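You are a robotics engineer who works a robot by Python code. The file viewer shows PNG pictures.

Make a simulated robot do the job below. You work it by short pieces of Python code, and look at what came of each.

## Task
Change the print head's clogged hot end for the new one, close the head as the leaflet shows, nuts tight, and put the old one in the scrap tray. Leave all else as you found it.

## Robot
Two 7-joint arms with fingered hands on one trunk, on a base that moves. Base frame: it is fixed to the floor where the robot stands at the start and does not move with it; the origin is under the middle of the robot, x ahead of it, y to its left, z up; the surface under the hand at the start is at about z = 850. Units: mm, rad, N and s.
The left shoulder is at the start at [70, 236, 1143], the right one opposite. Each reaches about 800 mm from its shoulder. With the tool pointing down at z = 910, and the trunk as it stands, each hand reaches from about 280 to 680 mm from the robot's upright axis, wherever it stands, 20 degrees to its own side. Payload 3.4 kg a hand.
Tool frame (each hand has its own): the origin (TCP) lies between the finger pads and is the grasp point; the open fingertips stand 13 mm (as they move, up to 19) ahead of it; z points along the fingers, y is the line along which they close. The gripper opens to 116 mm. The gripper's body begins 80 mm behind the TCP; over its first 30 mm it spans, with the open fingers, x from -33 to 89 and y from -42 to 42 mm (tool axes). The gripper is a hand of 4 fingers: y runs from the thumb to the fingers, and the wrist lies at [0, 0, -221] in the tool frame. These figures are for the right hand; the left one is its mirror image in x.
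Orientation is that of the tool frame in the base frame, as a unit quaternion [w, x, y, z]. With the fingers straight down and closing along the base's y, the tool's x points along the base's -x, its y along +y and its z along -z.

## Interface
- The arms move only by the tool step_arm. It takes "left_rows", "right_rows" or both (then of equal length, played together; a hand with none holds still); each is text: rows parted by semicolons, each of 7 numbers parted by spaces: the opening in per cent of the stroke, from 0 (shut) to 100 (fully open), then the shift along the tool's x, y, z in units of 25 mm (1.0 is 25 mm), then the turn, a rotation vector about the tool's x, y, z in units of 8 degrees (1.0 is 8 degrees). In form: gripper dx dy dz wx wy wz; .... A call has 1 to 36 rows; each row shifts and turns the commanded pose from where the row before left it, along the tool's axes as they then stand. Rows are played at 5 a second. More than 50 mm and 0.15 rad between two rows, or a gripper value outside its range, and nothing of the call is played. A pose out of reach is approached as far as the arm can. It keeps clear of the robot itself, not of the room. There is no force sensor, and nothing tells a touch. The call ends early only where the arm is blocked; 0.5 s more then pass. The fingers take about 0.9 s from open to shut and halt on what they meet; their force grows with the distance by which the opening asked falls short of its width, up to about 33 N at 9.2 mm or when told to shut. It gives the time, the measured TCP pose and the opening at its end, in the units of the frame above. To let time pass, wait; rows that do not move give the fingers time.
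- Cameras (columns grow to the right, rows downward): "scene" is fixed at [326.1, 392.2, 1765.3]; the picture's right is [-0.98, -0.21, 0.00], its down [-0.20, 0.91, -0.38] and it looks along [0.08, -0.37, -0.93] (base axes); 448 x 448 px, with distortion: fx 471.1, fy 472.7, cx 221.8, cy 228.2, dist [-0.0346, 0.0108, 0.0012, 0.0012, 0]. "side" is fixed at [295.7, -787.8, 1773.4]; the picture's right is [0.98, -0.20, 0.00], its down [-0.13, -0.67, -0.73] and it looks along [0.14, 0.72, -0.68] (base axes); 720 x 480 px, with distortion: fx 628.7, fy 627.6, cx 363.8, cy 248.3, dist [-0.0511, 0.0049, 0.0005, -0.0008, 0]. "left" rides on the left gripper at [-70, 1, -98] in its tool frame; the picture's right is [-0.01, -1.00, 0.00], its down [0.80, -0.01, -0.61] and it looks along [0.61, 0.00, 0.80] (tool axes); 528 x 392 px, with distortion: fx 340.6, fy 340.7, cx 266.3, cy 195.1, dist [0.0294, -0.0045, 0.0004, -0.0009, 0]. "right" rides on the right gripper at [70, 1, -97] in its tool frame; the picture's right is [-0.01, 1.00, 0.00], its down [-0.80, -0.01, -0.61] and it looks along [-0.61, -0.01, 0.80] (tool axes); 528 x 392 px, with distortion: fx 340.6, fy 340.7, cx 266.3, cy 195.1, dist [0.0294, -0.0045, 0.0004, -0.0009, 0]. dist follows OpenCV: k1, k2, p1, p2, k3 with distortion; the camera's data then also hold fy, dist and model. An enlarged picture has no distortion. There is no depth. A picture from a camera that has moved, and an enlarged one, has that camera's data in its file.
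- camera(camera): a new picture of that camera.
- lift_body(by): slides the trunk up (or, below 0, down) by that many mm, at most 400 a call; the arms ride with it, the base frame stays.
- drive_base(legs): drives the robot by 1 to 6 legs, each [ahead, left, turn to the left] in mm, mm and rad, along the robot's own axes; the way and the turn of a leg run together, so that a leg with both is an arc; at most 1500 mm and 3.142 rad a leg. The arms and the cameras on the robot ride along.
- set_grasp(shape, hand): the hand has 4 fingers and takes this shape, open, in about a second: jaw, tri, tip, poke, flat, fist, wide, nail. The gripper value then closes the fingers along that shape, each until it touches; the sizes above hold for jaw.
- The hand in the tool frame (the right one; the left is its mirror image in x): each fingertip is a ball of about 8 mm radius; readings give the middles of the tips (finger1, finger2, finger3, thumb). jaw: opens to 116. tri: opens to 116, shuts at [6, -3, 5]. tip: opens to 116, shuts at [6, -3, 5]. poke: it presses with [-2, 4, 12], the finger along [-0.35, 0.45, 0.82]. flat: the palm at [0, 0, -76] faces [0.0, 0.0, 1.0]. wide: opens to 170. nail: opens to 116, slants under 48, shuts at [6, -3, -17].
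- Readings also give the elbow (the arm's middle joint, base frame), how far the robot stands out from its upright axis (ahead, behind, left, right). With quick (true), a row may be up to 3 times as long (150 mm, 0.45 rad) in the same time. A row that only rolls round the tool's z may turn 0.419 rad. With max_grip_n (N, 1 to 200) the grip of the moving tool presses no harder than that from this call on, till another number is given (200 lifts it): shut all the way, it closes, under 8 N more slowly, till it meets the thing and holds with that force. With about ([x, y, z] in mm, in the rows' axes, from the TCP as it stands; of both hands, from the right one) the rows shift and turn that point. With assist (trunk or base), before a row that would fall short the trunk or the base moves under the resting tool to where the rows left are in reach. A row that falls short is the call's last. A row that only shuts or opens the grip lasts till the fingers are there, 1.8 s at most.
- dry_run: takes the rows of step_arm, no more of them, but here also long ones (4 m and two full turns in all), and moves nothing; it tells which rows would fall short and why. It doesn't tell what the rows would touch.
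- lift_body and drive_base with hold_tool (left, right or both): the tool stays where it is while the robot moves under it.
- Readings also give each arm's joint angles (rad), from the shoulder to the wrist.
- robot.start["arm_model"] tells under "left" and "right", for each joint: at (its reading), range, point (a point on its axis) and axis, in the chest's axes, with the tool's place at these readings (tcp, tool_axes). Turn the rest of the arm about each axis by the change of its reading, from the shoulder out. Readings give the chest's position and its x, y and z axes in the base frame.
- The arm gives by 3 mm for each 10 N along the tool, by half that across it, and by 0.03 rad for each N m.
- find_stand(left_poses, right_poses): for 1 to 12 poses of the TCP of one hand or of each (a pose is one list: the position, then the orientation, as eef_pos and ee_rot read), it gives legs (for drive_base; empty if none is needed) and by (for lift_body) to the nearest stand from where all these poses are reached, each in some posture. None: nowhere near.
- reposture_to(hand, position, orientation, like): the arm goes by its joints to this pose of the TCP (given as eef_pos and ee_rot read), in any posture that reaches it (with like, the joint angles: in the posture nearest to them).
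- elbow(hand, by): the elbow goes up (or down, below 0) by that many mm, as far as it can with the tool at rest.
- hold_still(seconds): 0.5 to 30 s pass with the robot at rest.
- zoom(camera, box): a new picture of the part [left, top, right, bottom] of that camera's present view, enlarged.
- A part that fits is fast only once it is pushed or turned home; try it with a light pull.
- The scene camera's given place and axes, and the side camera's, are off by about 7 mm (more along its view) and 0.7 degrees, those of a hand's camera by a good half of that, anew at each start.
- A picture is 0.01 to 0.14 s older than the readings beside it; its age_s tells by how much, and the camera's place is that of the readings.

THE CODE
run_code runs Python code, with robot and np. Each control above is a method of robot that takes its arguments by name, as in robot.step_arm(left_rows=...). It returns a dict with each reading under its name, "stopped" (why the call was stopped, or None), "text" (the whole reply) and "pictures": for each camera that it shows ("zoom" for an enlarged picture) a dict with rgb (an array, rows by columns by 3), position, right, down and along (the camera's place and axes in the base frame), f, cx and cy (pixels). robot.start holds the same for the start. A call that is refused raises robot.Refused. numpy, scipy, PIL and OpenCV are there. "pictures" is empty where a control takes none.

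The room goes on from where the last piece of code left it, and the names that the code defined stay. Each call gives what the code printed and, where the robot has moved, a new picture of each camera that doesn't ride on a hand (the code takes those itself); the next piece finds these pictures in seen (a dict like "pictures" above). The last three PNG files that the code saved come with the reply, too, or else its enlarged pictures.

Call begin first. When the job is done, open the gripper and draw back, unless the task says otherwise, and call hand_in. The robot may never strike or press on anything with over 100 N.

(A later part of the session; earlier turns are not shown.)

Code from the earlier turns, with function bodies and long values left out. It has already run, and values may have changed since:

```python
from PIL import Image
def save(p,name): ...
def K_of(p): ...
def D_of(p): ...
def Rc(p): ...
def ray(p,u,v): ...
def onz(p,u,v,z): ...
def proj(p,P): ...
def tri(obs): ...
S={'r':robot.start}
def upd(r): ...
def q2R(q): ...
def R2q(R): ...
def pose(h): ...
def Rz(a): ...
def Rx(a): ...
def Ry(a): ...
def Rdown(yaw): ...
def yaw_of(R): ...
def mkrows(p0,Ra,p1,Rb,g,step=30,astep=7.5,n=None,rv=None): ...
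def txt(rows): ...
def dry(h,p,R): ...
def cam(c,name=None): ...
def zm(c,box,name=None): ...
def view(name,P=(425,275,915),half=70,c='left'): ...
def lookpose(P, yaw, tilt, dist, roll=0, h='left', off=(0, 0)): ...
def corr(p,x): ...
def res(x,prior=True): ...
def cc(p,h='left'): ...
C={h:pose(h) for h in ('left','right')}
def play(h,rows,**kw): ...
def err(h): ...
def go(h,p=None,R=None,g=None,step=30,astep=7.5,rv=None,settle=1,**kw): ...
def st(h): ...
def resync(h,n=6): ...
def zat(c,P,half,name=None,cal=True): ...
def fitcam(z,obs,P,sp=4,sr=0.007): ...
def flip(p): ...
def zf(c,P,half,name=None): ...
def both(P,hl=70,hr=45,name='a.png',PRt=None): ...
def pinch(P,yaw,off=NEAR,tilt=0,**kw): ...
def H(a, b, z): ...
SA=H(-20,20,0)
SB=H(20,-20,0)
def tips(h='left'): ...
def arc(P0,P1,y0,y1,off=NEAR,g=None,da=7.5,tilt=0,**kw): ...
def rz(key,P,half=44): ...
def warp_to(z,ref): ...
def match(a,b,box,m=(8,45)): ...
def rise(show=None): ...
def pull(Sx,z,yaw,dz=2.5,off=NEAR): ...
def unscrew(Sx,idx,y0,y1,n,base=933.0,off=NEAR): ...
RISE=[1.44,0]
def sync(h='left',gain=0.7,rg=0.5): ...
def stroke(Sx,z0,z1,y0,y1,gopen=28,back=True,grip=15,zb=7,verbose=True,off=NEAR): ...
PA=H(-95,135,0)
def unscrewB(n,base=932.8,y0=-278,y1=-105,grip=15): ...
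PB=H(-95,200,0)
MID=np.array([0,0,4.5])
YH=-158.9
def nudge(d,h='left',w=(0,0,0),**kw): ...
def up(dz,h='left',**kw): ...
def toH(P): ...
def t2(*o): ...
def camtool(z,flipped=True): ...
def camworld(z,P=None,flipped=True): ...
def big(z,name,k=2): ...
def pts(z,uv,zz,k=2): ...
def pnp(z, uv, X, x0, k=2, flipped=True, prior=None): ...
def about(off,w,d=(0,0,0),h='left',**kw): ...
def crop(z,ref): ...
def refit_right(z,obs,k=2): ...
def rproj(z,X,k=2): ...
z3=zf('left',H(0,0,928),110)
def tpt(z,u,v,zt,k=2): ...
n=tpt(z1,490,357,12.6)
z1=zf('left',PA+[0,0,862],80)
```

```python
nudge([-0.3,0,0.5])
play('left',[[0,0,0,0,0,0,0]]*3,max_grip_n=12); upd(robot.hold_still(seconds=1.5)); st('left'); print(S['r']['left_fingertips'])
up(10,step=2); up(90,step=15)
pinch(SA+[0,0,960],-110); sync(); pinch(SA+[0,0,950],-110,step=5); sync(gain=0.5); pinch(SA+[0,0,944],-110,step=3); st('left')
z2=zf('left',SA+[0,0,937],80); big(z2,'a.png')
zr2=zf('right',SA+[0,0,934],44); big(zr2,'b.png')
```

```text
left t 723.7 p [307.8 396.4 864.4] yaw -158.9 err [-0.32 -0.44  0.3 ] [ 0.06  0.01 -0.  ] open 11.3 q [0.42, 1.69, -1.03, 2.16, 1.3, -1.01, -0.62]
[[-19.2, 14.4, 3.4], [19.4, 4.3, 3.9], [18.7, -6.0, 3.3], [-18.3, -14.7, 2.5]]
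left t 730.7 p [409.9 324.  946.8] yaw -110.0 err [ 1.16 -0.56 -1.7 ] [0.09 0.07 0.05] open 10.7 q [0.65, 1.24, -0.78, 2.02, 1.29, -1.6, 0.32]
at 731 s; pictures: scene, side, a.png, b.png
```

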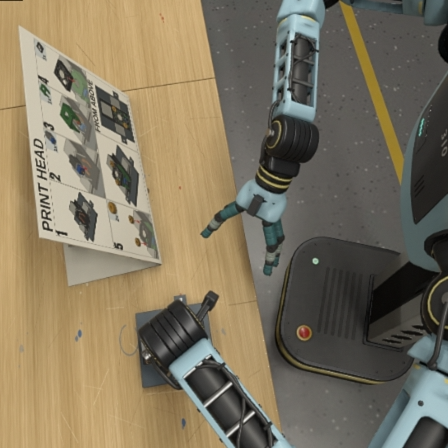

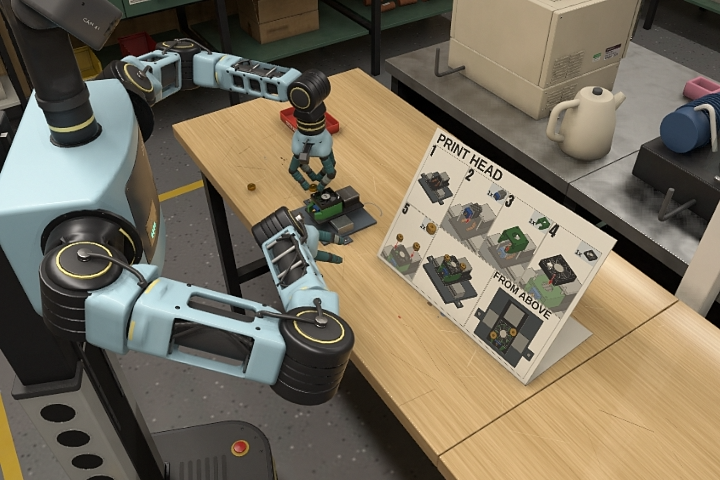

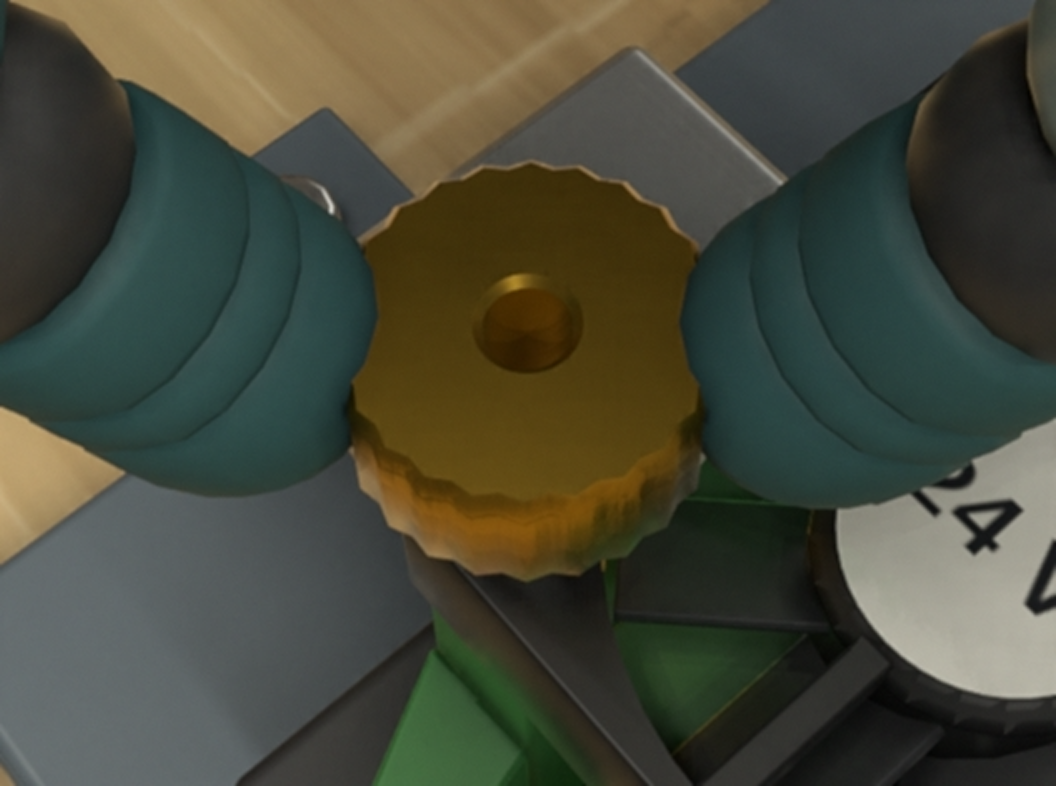

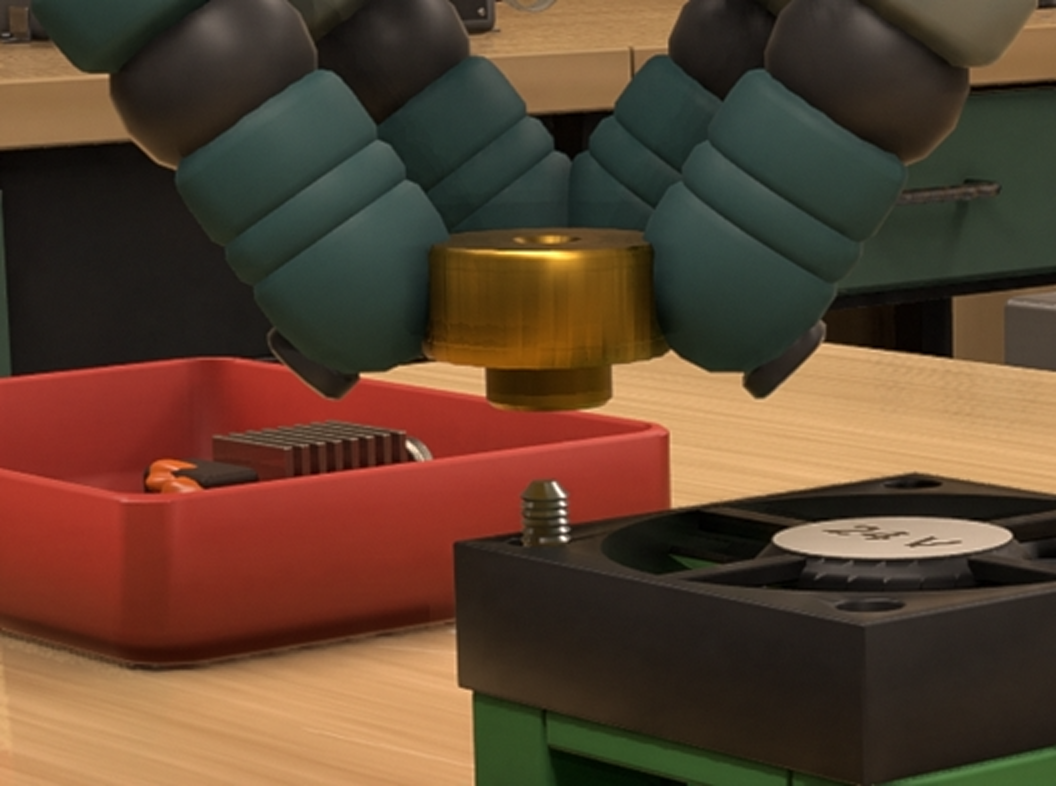

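```python
up(14,step=4); st('left')
z3=zf('left',SA+[0,0,941],80); big(z3,'a.png')
zr3=zf('right',SA+[0,0,940],44); big(zr3,'b.png')
```

```text
left t 731.9 p [409.  322.9 961.9] yaw -110.0 err [ 0.26 -1.66 -0.6 ] [ 0.07 -0.09  0.05] open 10.7 q [0.67, 1.24, -0.76, 2.04, 1.31, -1.63, 0.32]
at 732 s; pictures: scene, side, a.png, b.png
```

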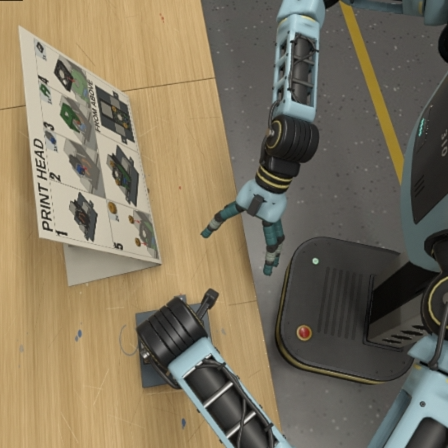

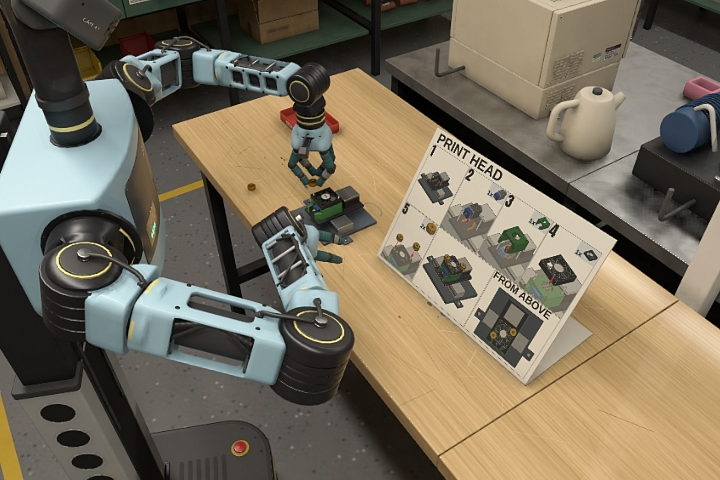

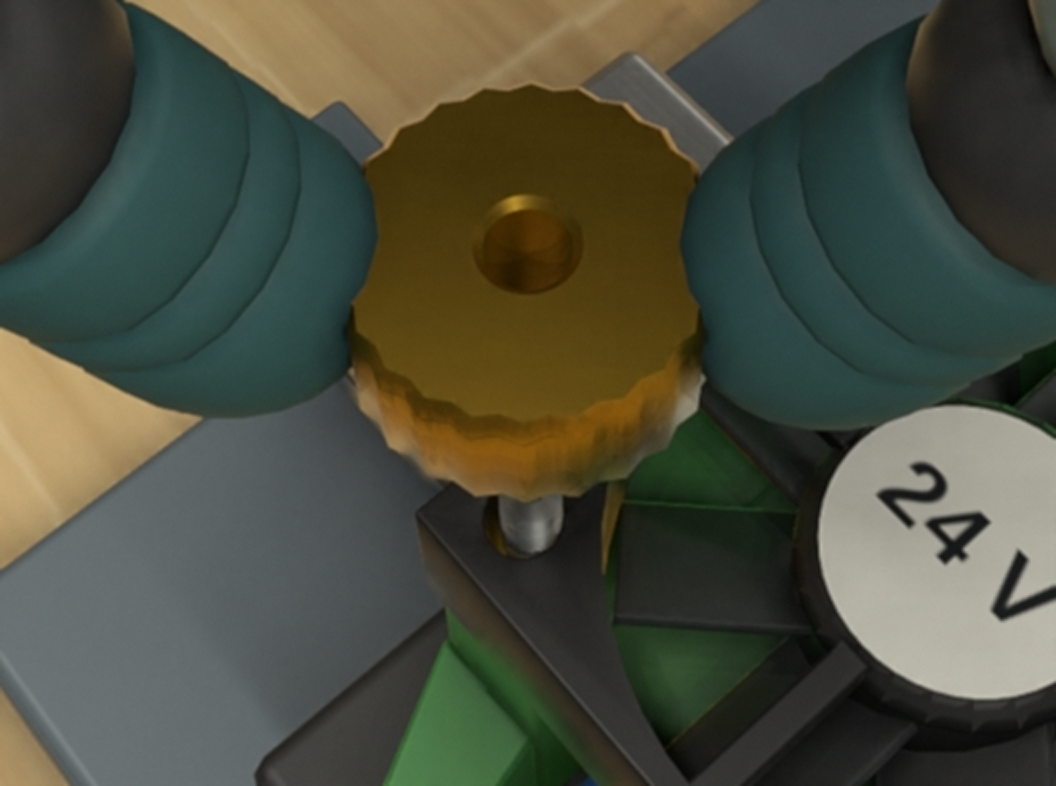

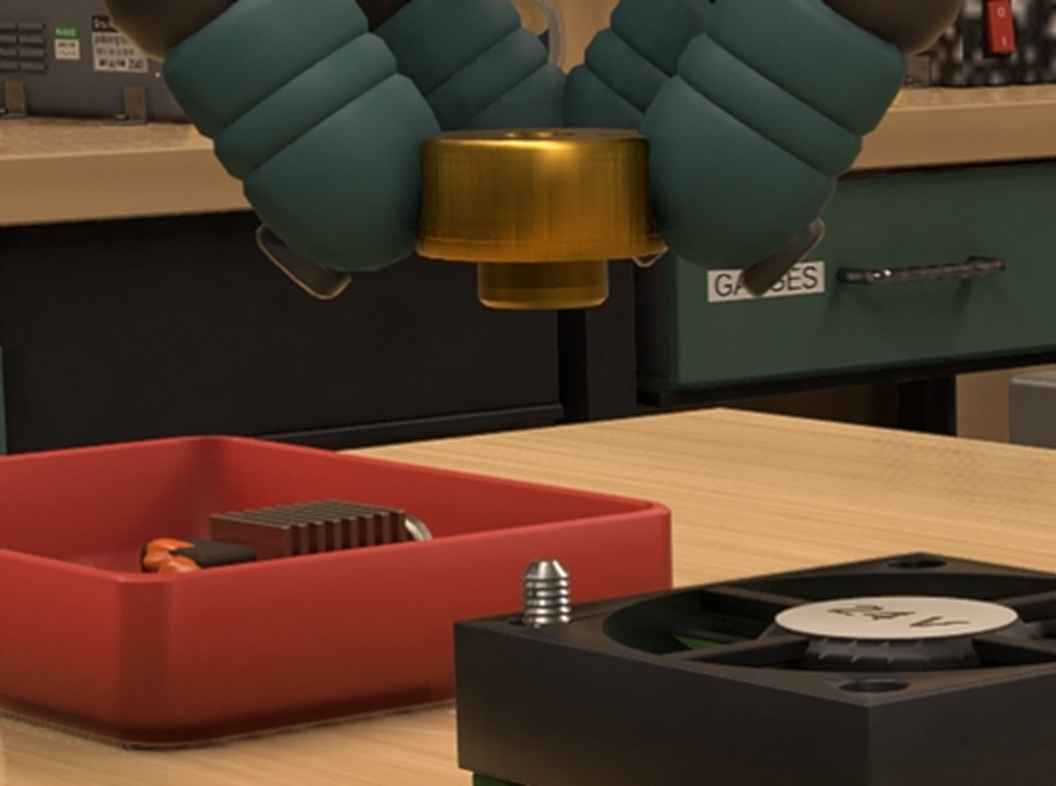

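```python
def zray(z,u,v,S_,k=2):
    o,d=ray(z,(u-.5)/k,(v-.5)/k); t=((S_[:2]-o[:2])@d[:2])/(d[:2]@d[:2]); return o+t*d
a=zray(zr3,540,133,SA); b=zray(zr3,547,621,SA); c=zray(zr3,546,561,SA); print(a,b,c,a[2]-b[2])
dz=a[2]-b[2]
for zt in (0,1):
    n=tpt(z3,528,244,zt); s_=tpt(z3,531,522,zt+dz); print(n,s_,s_-n)
```

```text
[403.54 306.36 960.09] [403.34 306.41 922.24] [403.36 306.41 926.98] 37.85111401214806
[-18.99  -0.5    0.  ] [-17.92  -0.98  37.85] [ 1.07 -0.48 37.85]
[-18.43  -0.53   1.  ] [-17.51  -1.01  38.85] [ 0.92 -0.48 37.85]
at 732 s; pictures: none, as the robot has not moved
```

```python
nudge([0.95,-0.4,0]); up(-17.5,step=3); st('left')
zr4=zf('right',SA+[0,0,930],44)
up(-4.8,step=0.8); st('left')
zr5=zf('right',SA+[0,0,930],44)
Image.fromarray(np.hstack([zr4['rgb'],zr5['rgb']])).save('a.png'); big(zr5,'b.png')
z4=zf('left',SA+[0,0,937],80,'c.png')
```

```text
left t 734.3 p [409.3 325.  943.5] yaw -110.0 err [ 0.61 -0.59 -1.5 ] [-0.   -0.    0.05] open 10.7 q [0.64, 1.24, -0.78, 2.02, 1.28, -1.59, 0.31]
left t 735.8 p [408.8 325.8 940. ] yaw -110.0 err [ 0.11  0.21 -0.2 ] [0.09 0.07 0.05] open 10.8 q [0.63, 1.24, -0.78, 2.02, 1.27, -1.58, 0.31]
at 736 s; pictures: scene, side, a.png, b.png, c.png
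```

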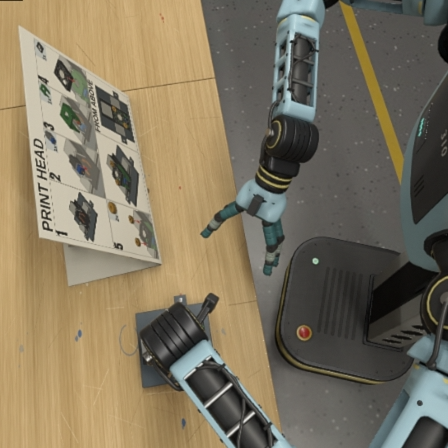

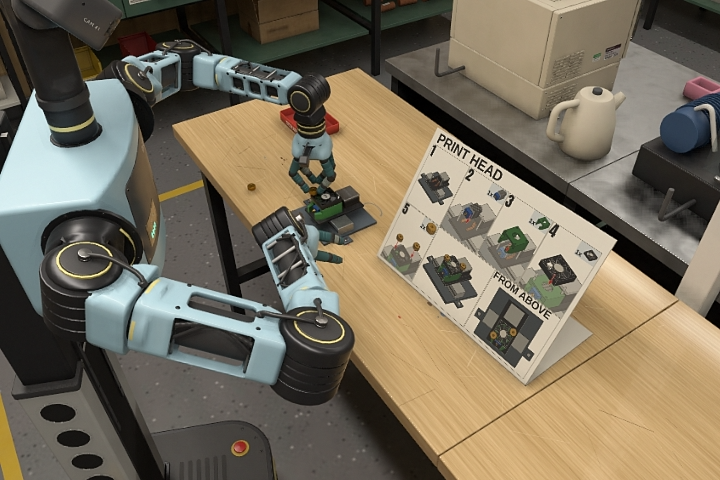

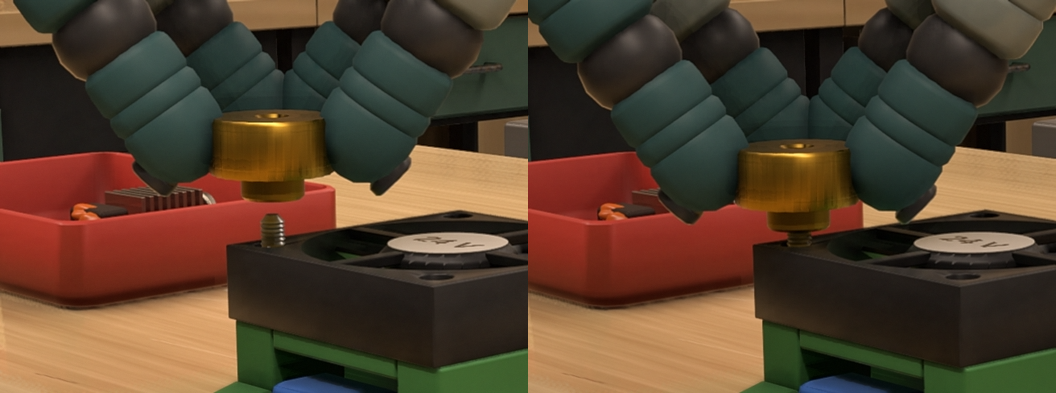

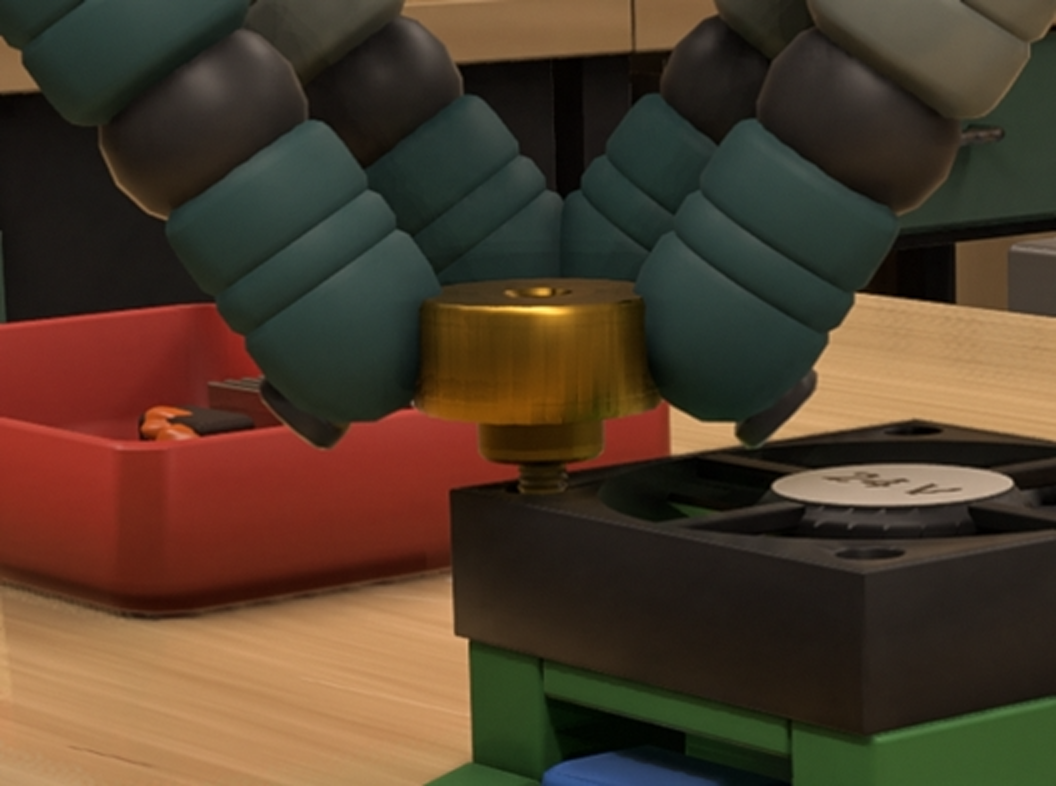

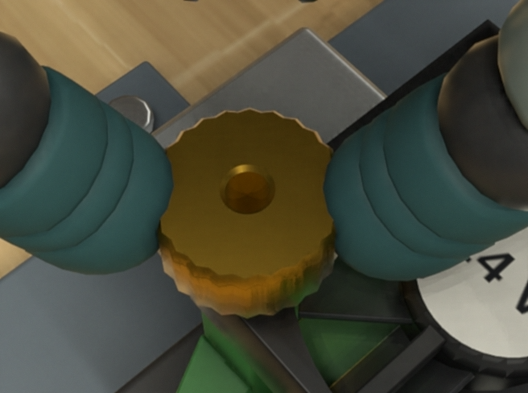

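```python
off=np.array([-18.8,-0.5,4.5]); p,R=C['left']; P0=p+R@off; print(P0)
arc(P0+[0,0,-0.7],P0+[0,0,-1.0],-110,-190,off=off,da=5); st('left')
arc(P0+[0,0,-1.0],P0+[0,0,-1.2],-190,-270,off=off,da=5); st('left'); print(S['r']['left_fingertips'])
Px=P0*[1,1,0]
pinch(P0+[0,0,-0.5],-270,off=off)
pull(Px,P0[2]-0.5,-270,dz=2.5,off=off)
zr5=zf('right',SA+[0,0,930],44); big(zr5,'b.png')
```

```text
[401.79 308.1  935.7 ]
left t 739.5 p [420.9 303.8 938.2] yaw 169.9 err [ 0.68 -0.54 -1.  ] [-0.1   0.12 -0.1 ] open 10.9 q [0.73, 1.16, -0.87, 1.99, 1.25, -1.61, -1.04]
left t 743.2 p [401.2 288.6 938.3] yaw 90.0 err [-0.09 -0.7  -0.7 ] [-0.16  0.   -0.  ] open 10.9 q [0.76, 1.2, -0.94, 2.07, 1.27, -1.57, -2.36]
[[-19.2, 14.4, 3.4], [19.4, 4.3, 3.9], [18.7, -6.0, 3.3], [-18.6, -15.4, 3.9]]
   pull: nut -0.6 -3.5 (0.99) back 0.1 -3.2 (1.00) dz 1.1
at 744 s; pictures: scene, side, c.png, b.png
```

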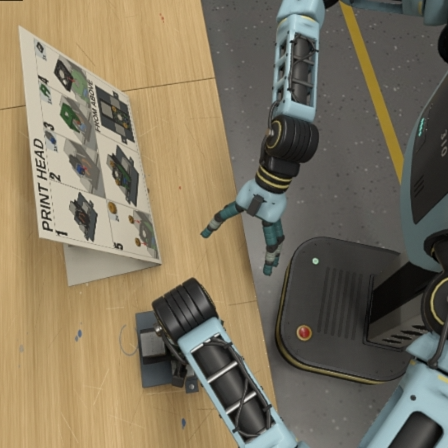

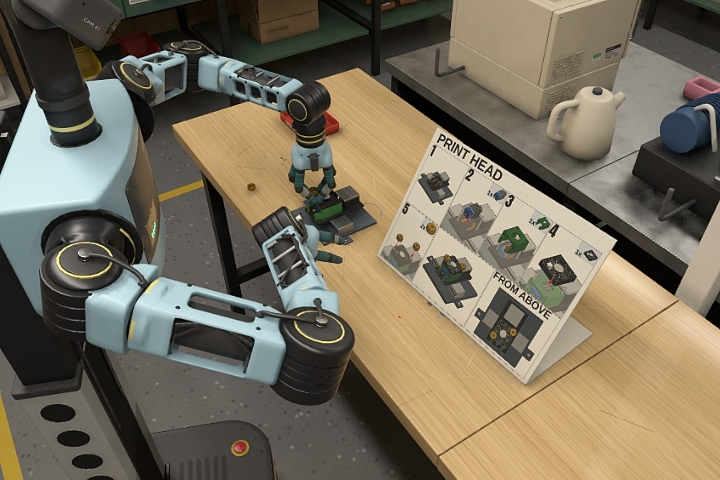

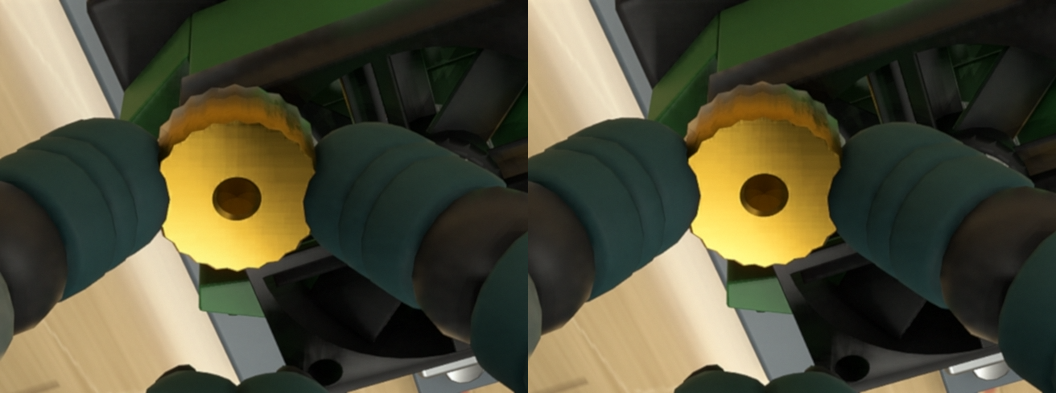

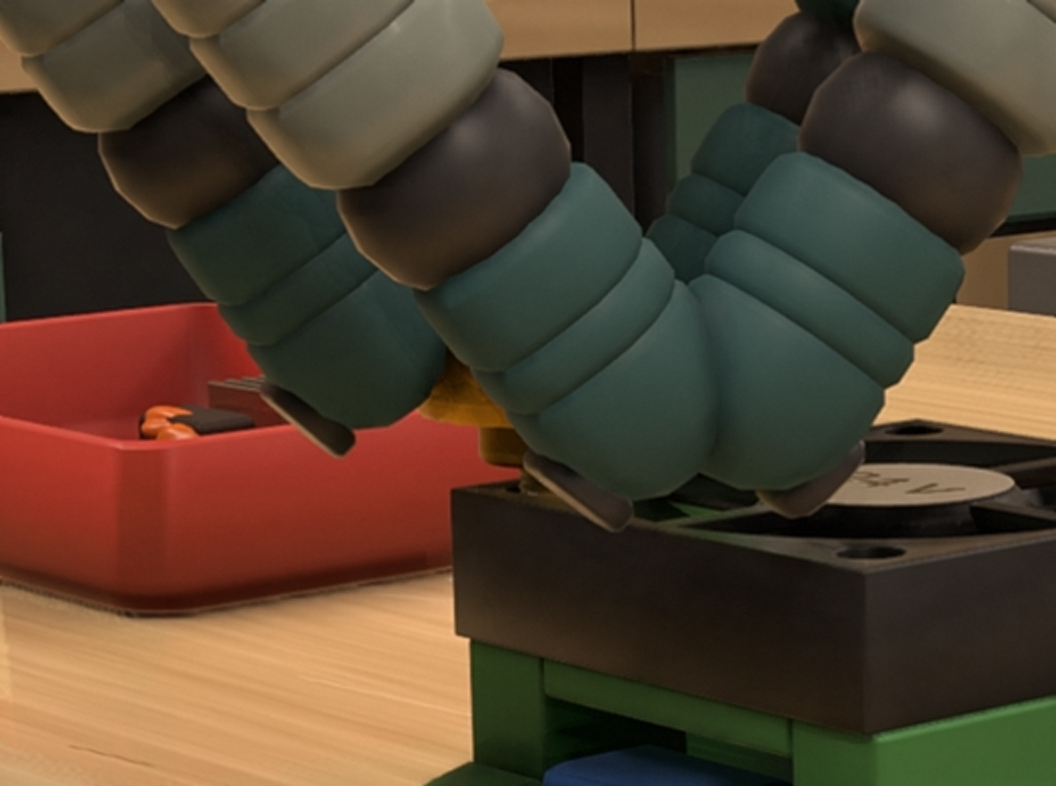

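```python
pinch(P0+[0,0,-0.5],-270,off=off)
play('left',[[g,0,0,0,0,0,0] for g in (14,22,28,28)])
pinch(SA+[0,0,945],-270); arc(SA+[0,0,945],SA+[0,0,945],-270,-125)
RISE[0]=rise('b.png')[0]-0.12
arc(SA+[0,0,945],SA+[0,0,942],-125,20)
def screw(Sx,idx,y0,y1,n,offs,base=932.8,grip=12,zmin=933.2,stop=0.45):
    for i in range(n):
        r=RISE[idx]; z=max(base+r,zmin)
        stroke(Sx,z,max(z-0.3,zmin),y0,y1,back=False,grip=grip)
        play('left',[[28,0,0,0,0,0,0]]*2)
        pinch(Sx+[0,0,z+9],y1)
        if idx==1: arc(Sx+[0,0,z+9],Sx+[0,0,z+9],y1,y0)
        q=rise('b.png'); RISE[idx]=q[idx]-offs
        if idx==0: arc(Sx+[0,0,z+9],Sx+[0,0,z+7],y1,y0)
        else: pinch(Sx+[0,0,z+7],y0)
        if r-RISE[idx]<0.15 or r-RISE[idx]>0.6: print('odd step'); return False
        if RISE[idx]<stop: print('near seat'); return True
screw(SA,0,20,-140,3,0.12)
```

```text
rise A 2.53 (0.87) B 7.52 (0.46) fan shift 1.21 1.08 (0.90)
t 765 ea [0.41 0.39 1.  ] e0 [-0.19 -0.01  1.59] ec [-0.29 -0.01  1.59] e1 [-0.6   0.28 -0.31] tips y 17.6 -14.5 13.9 -14.8
rise A 2.22 (0.87) B 7.53 (0.46) fan shift 1.28 1.10 (0.90)
t 781 ea [ 1.81 -0.81  0.59] e0 [0.81 0.19 0.2 ] ec [0.81 0.09 0.3 ] e1 [ 1.3   0.48 -0.2 ] tips y 17.8 -15.6 15.9 -15.9
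rise A 1.92 (0.87) B 7.53 (0.46) fan shift 1.43 1.11 (0.90)
t 798 ea [ 0.81 -0.61  0.3 ] e0 [-1.79 -1.01 -0.6 ] ec [-1.79 -1.11 -0.7 ] e1 [-1.4   0.88 -0.8 ] tips y 18.0 -13.9 14.9 -13.9
rise A 1.65 (0.86) B 7.52 (0.46) fan shift 1.25 1.07 (0.90)
at 805 s; pictures: scene, side, b.png
```

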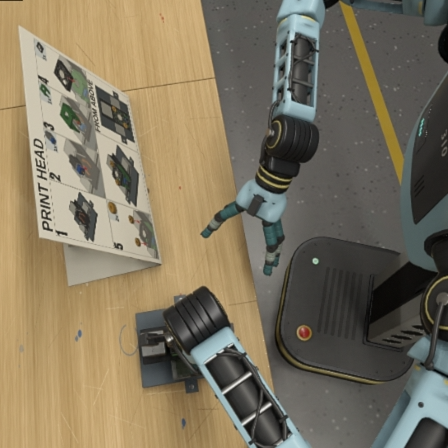

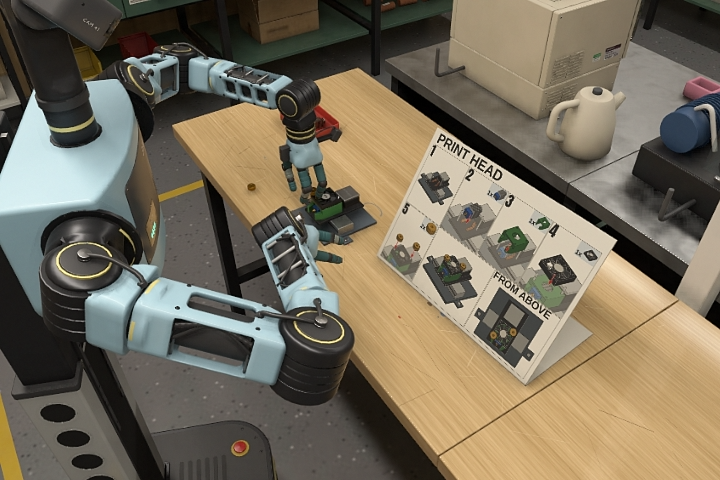

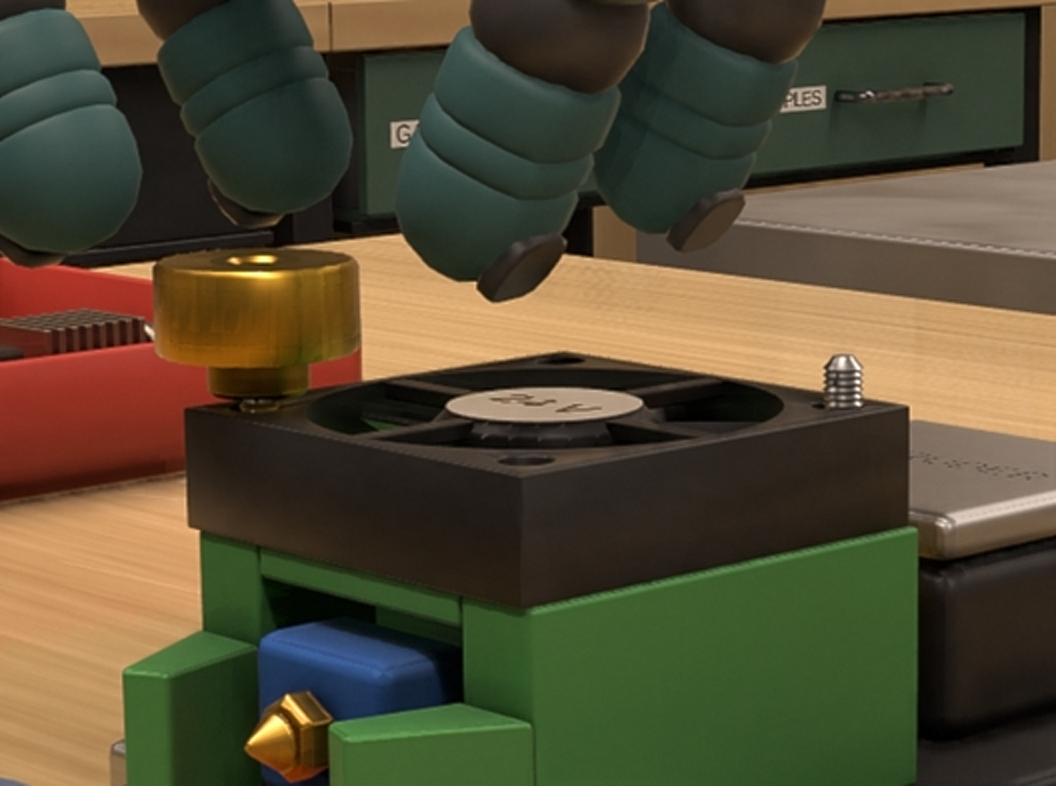

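```python
screw(SA,0,20,-140,6,0.12,stop=0.4); print(RISE)
```

```text
t 814 ea [ 0.61 -0.81 -0.1 ] e0 [ 0.71 -0.71 -0.03] ec [ 1.21 -0.71 -0.23] e1 [ 1.1   0.88 -0.63] tips y 15.3 -13.9 15.4 -15.7
rise A 1.33 (0.88) B 7.52 (0.45) fan shift 1.28 1.09 (0.90)
t 830 ea [1.31 1.19 0.27] e0 [ 0.31  0.19 -0.51] ec [ 0.41 -0.11 -0.41] e1 [-1.4   0.98 -1.01] tips y 19.0 -15.4 14.7 -15.2
rise A 1.06 (0.90) B 7.54 (0.46) fan shift 1.29 1.10 (0.90)
t 845 ea [ 3.11 -1.11  0.29] e0 [ 0.71 -0.01  0.46] ec [ 0.31  0.59 -0.34] e1 [-1.5   1.38 -0.74] tips y 17.5 -16.7 14.8 -13.6
rise A 0.74 (0.86) B 7.51 (0.46) fan shift 1.25 1.08 (0.90)
t 861 ea [0.01 0.29 0.36] e0 [ 0.51 -0.41 -0.42] ec [ 0.61 -0.51 -0.42] e1 [-0.5   0.98 -1.  ] tips y 19.4 -16.5 16.7 -14.1
rise A 0.45 (0.90) B 7.51 (0.46) fan shift 1.27 1.09 (0.90)
near seat
[np.float32(0.32851657), np.float32(2.8155437)]
at 868 s; pictures: scene, side, b.png
```

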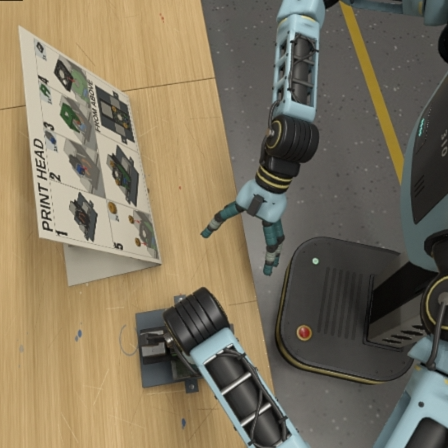

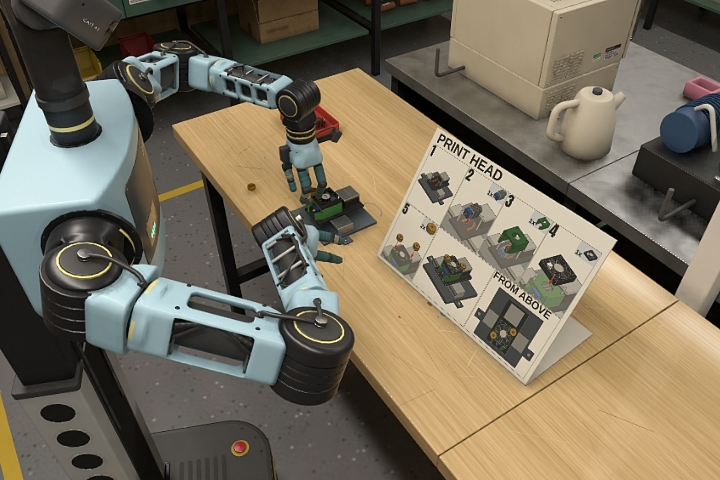

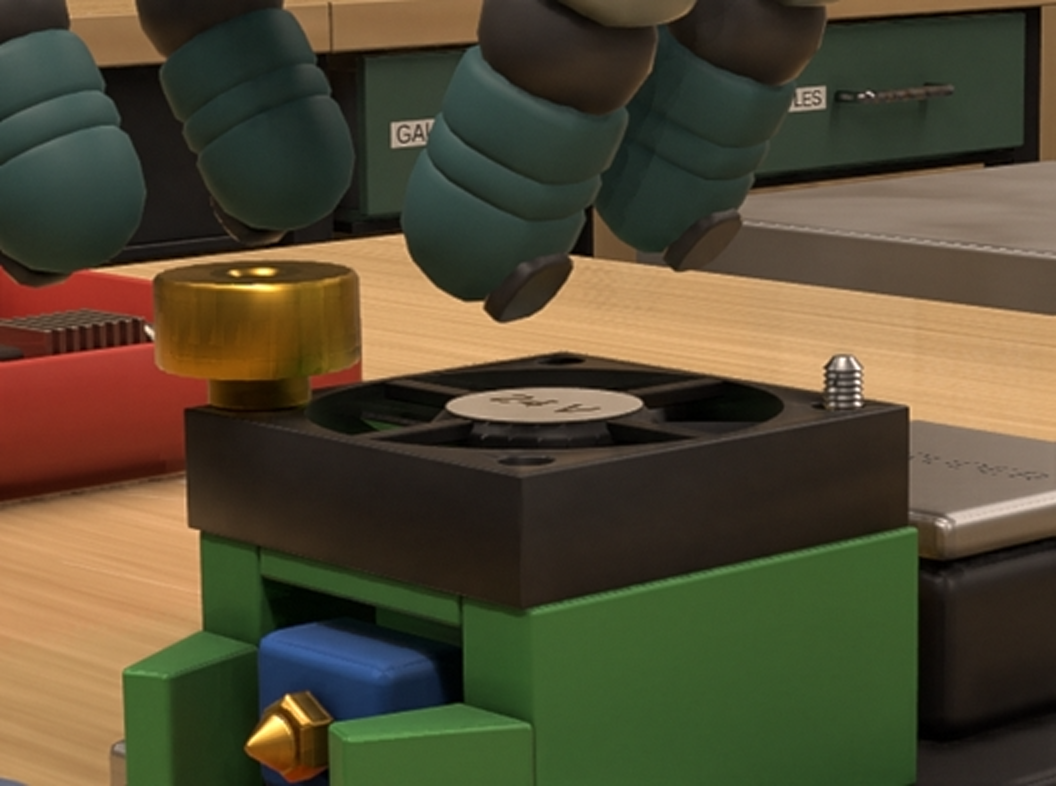

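```python
pinch(SA+[0,0,965],20); arc(SA+[0,0,965],SA+[0,0,965],20,YH)
pinch(PB+[0,0,965],YH); sync(); pinch(PB+[0,0,890],YH); sync(gain=0.6); pinch(PB+[0,0,872],YH,step=6); sync(gain=0.4); st('left')
z1=zf('left',PB+[0,0,862],80); big(z1,'a.png')
```

```text
left t 879.8 p [286.  454.5 876.4] yaw -159.0 err [ 0.48  0.01 -0.06] [ 0.09  0.13 -0.06] open 34.1 q [0.5, 1.85, -1.17, 2.1, 1.45, -0.9, -0.85]
at 880 s; pictures: scene, side, a.png
```

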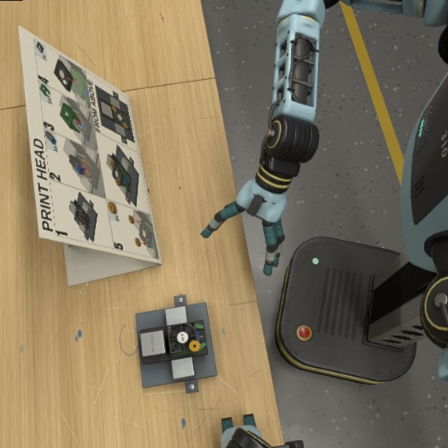

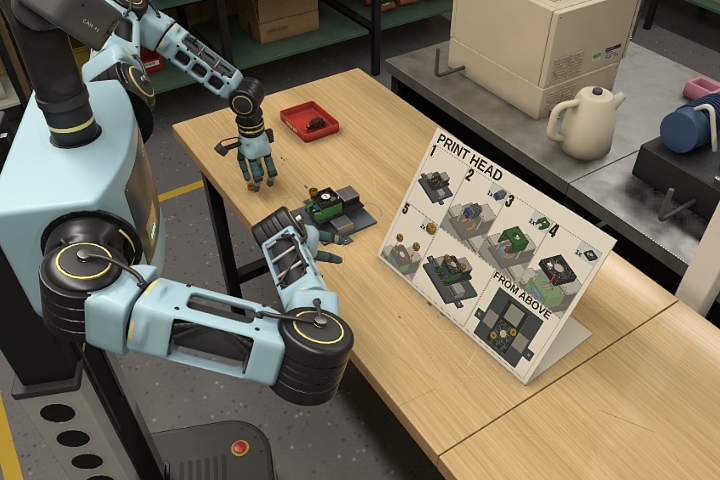

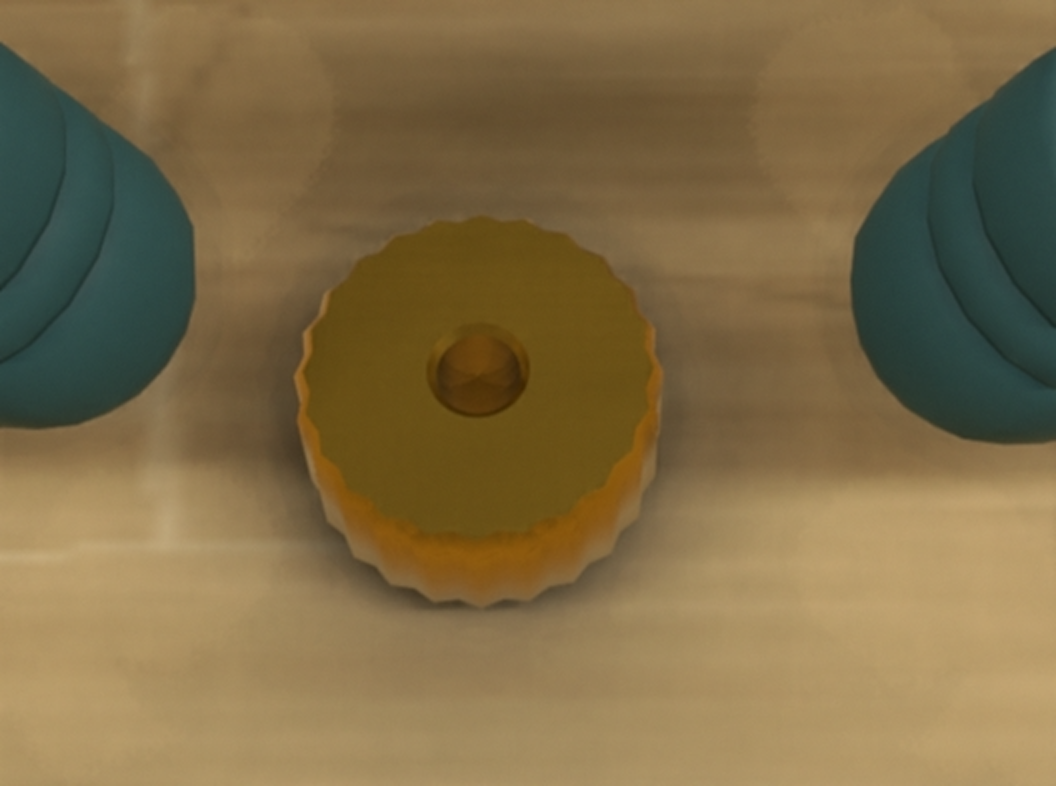

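```python
n=tpt(z1,478,369,13.2); print(n)
nudge([n[0]+19,n[1]+0.2,6],step=5); nudge([0,0,5.7],step=3); st('left')
z1=zf('left',PB+[0,0,862],80); big(z1,'a.png'); print(proj(camtool(z1),[-19,0,1.3])*2+.5)
```

```text
[-18.79  -2.75  13.2 ]
left t 881.2 p [284.9 457.7 864. ] yaw -159.0 err [ 0.13  0.73 -0.77] [ 0.09  0.13 -0.06] open 34.1 q [0.49, 1.83, -1.18, 2.08, 1.43, -0.87, -0.84]
[[498.56 371.71]]
at 881 s; pictures: scene, side, a.png
```

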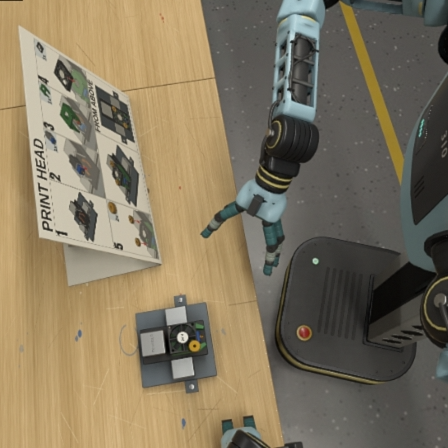

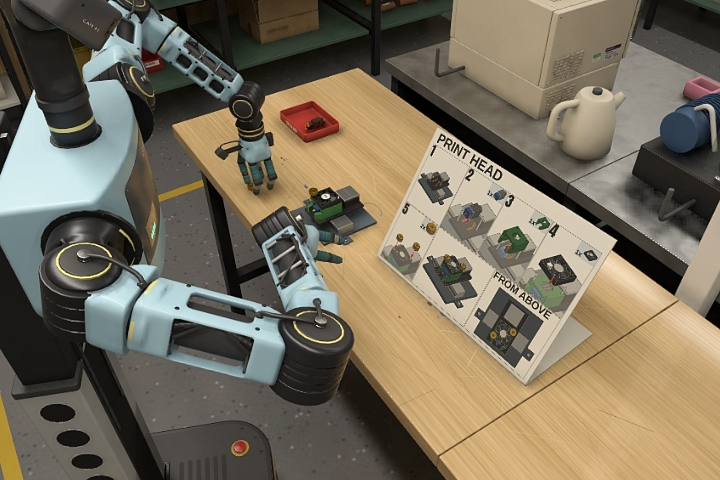

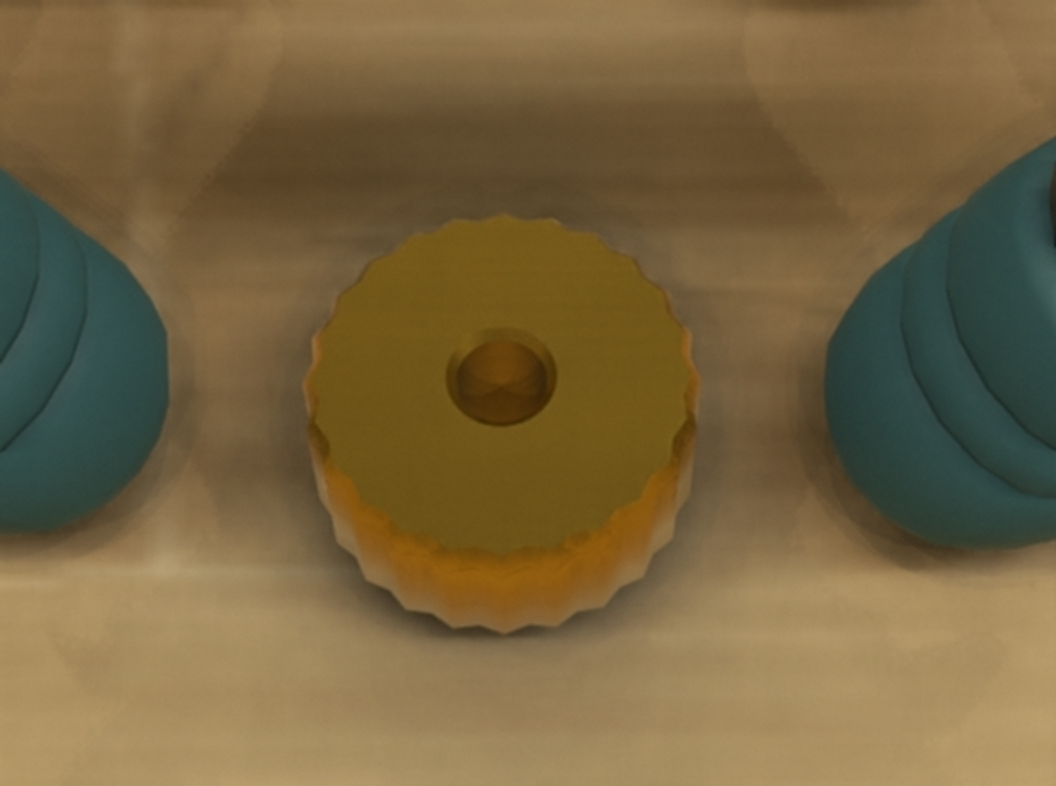

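```python
play('left',[[0,0,0,0,0,0,0]]*3,max_grip_n=12); upd(robot.hold_still(seconds=1.5)); st('left'); print(S['r']['left_fingertips'])
up(10,step=2); up(100,step=15)
pinch(SB+[0,0,975],-110); sync(); pinch(SB+[0,0,965],-110,step=5); sync(gain=0.5); pinch(SB+[0,0,960],-110,step=3); st('left')
z3=zf('left',SB+[0,0,941],80); big(z3,'a.png')
zr3=zf('right',SB+[0,0,940],44); big(zr3,'b.png')
```

```text
left t 884.7 p [284.8 457.5 863.9] yaw -159.0 err [ 0.03  0.53 -0.87] [ 0.09  0.13 -0.06] open 10.2 q [0.49, 1.83, -1.18, 2.08, 1.43, -0.87, -0.84]
[[-18.9, 15.5, 4.1], [19.2, 5.2, 4.0], [18.6, -6.2, 4.2], [-18.3, -14.7, 4.3]]
left t 892.1 p [461.3 300.6 965.1] yaw -110.0 err [ 0.84 -1.05  0.6 ] [0.28 0.2  0.05] open 10.8 q [0.8, 1.01, -0.8, 1.83, 1.22, -1.74, 0.29]
at 892 s; pictures: scene, side, a.png, b.png
```

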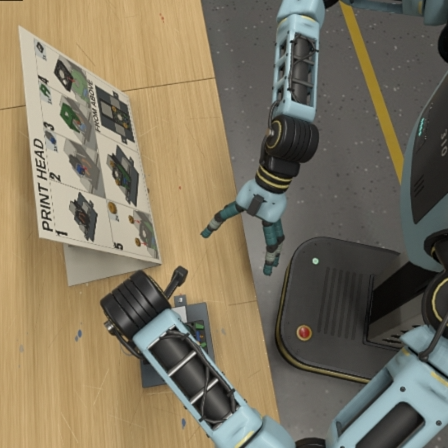

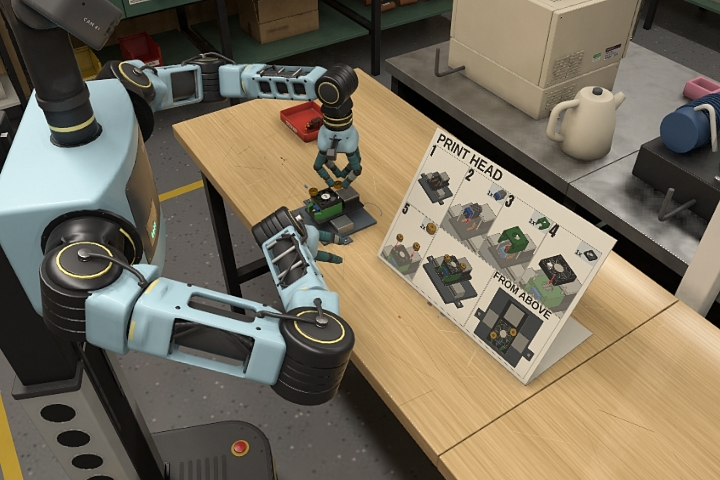

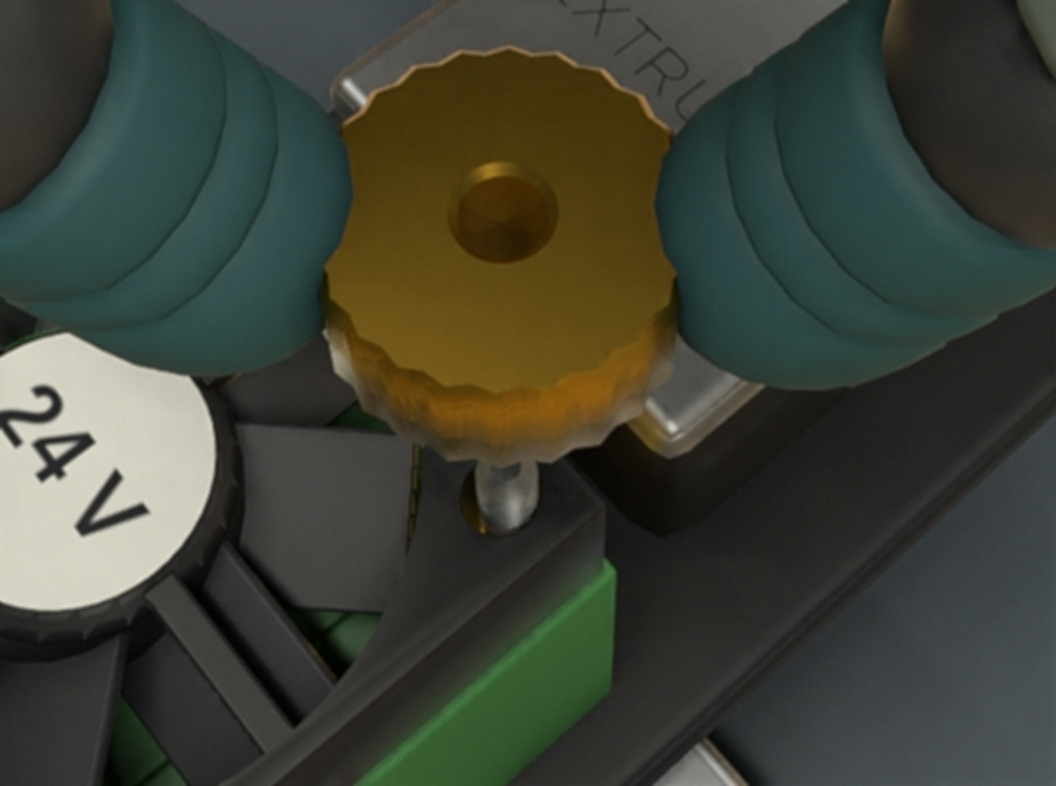

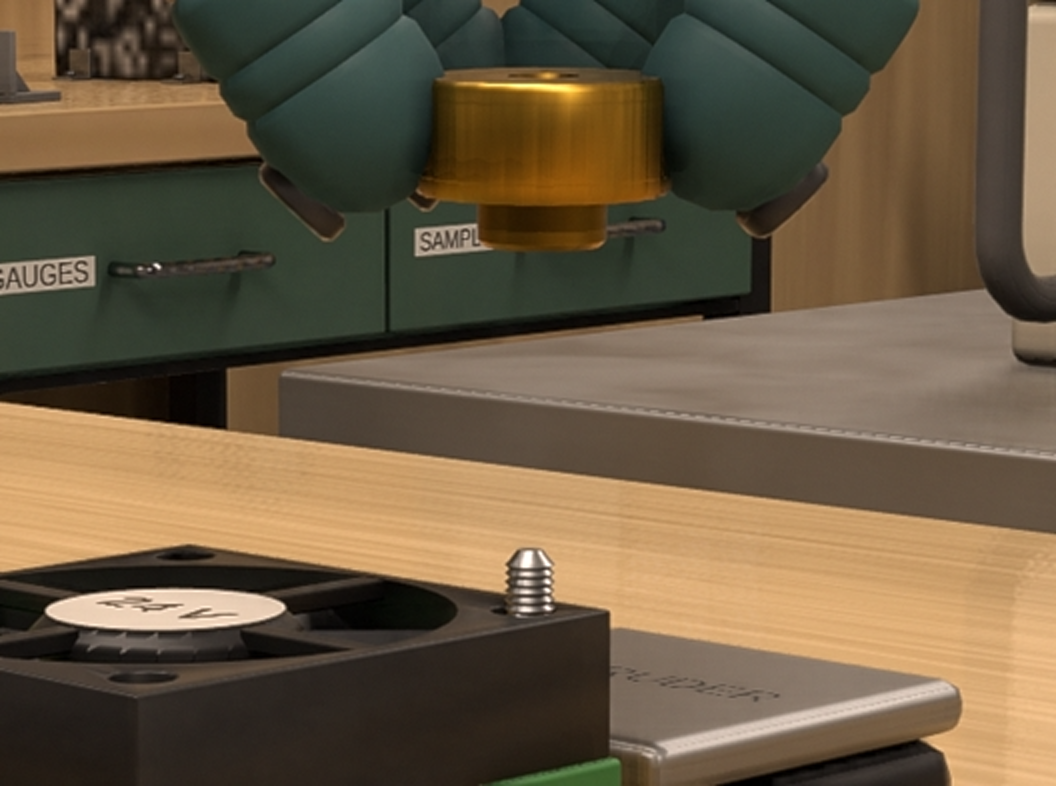

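```python
a=zray(zr3,543,75,SB); b=zray(zr3,530,611,SB); print(a,b,a[2]-b[2]); dz=a[2]-b[2]
n=tpt(z3,503,212,0.3); s_=tpt(z3,506,499,0.3+dz); d=s_-n; print(n,s_,d)
nudge([d[0],d[1],0]); up(-(dz-13-7.3),step=3); st('left')
zr4=zf('right',SB+[0,0,930],44); big(zr4,'a.png')
```

```text
[454.7  283.44 964.24] [454.28 283.64 922.91] 41.3332010968403
[-19.24  -0.43   0.3 ] [-17.49  -0.96  41.63] [ 1.75 -0.53 41.33]
left t 894.6 p [461.7 302.6 944.6] yaw -110.0 err [ 1.14 -0.87  1.13] [0.28 0.2  0.05] open 10.8 q [0.77, 1.0, -0.82, 1.82, 1.19, -1.7, 0.28]
at 895 s; pictures: scene, side, a.png
```

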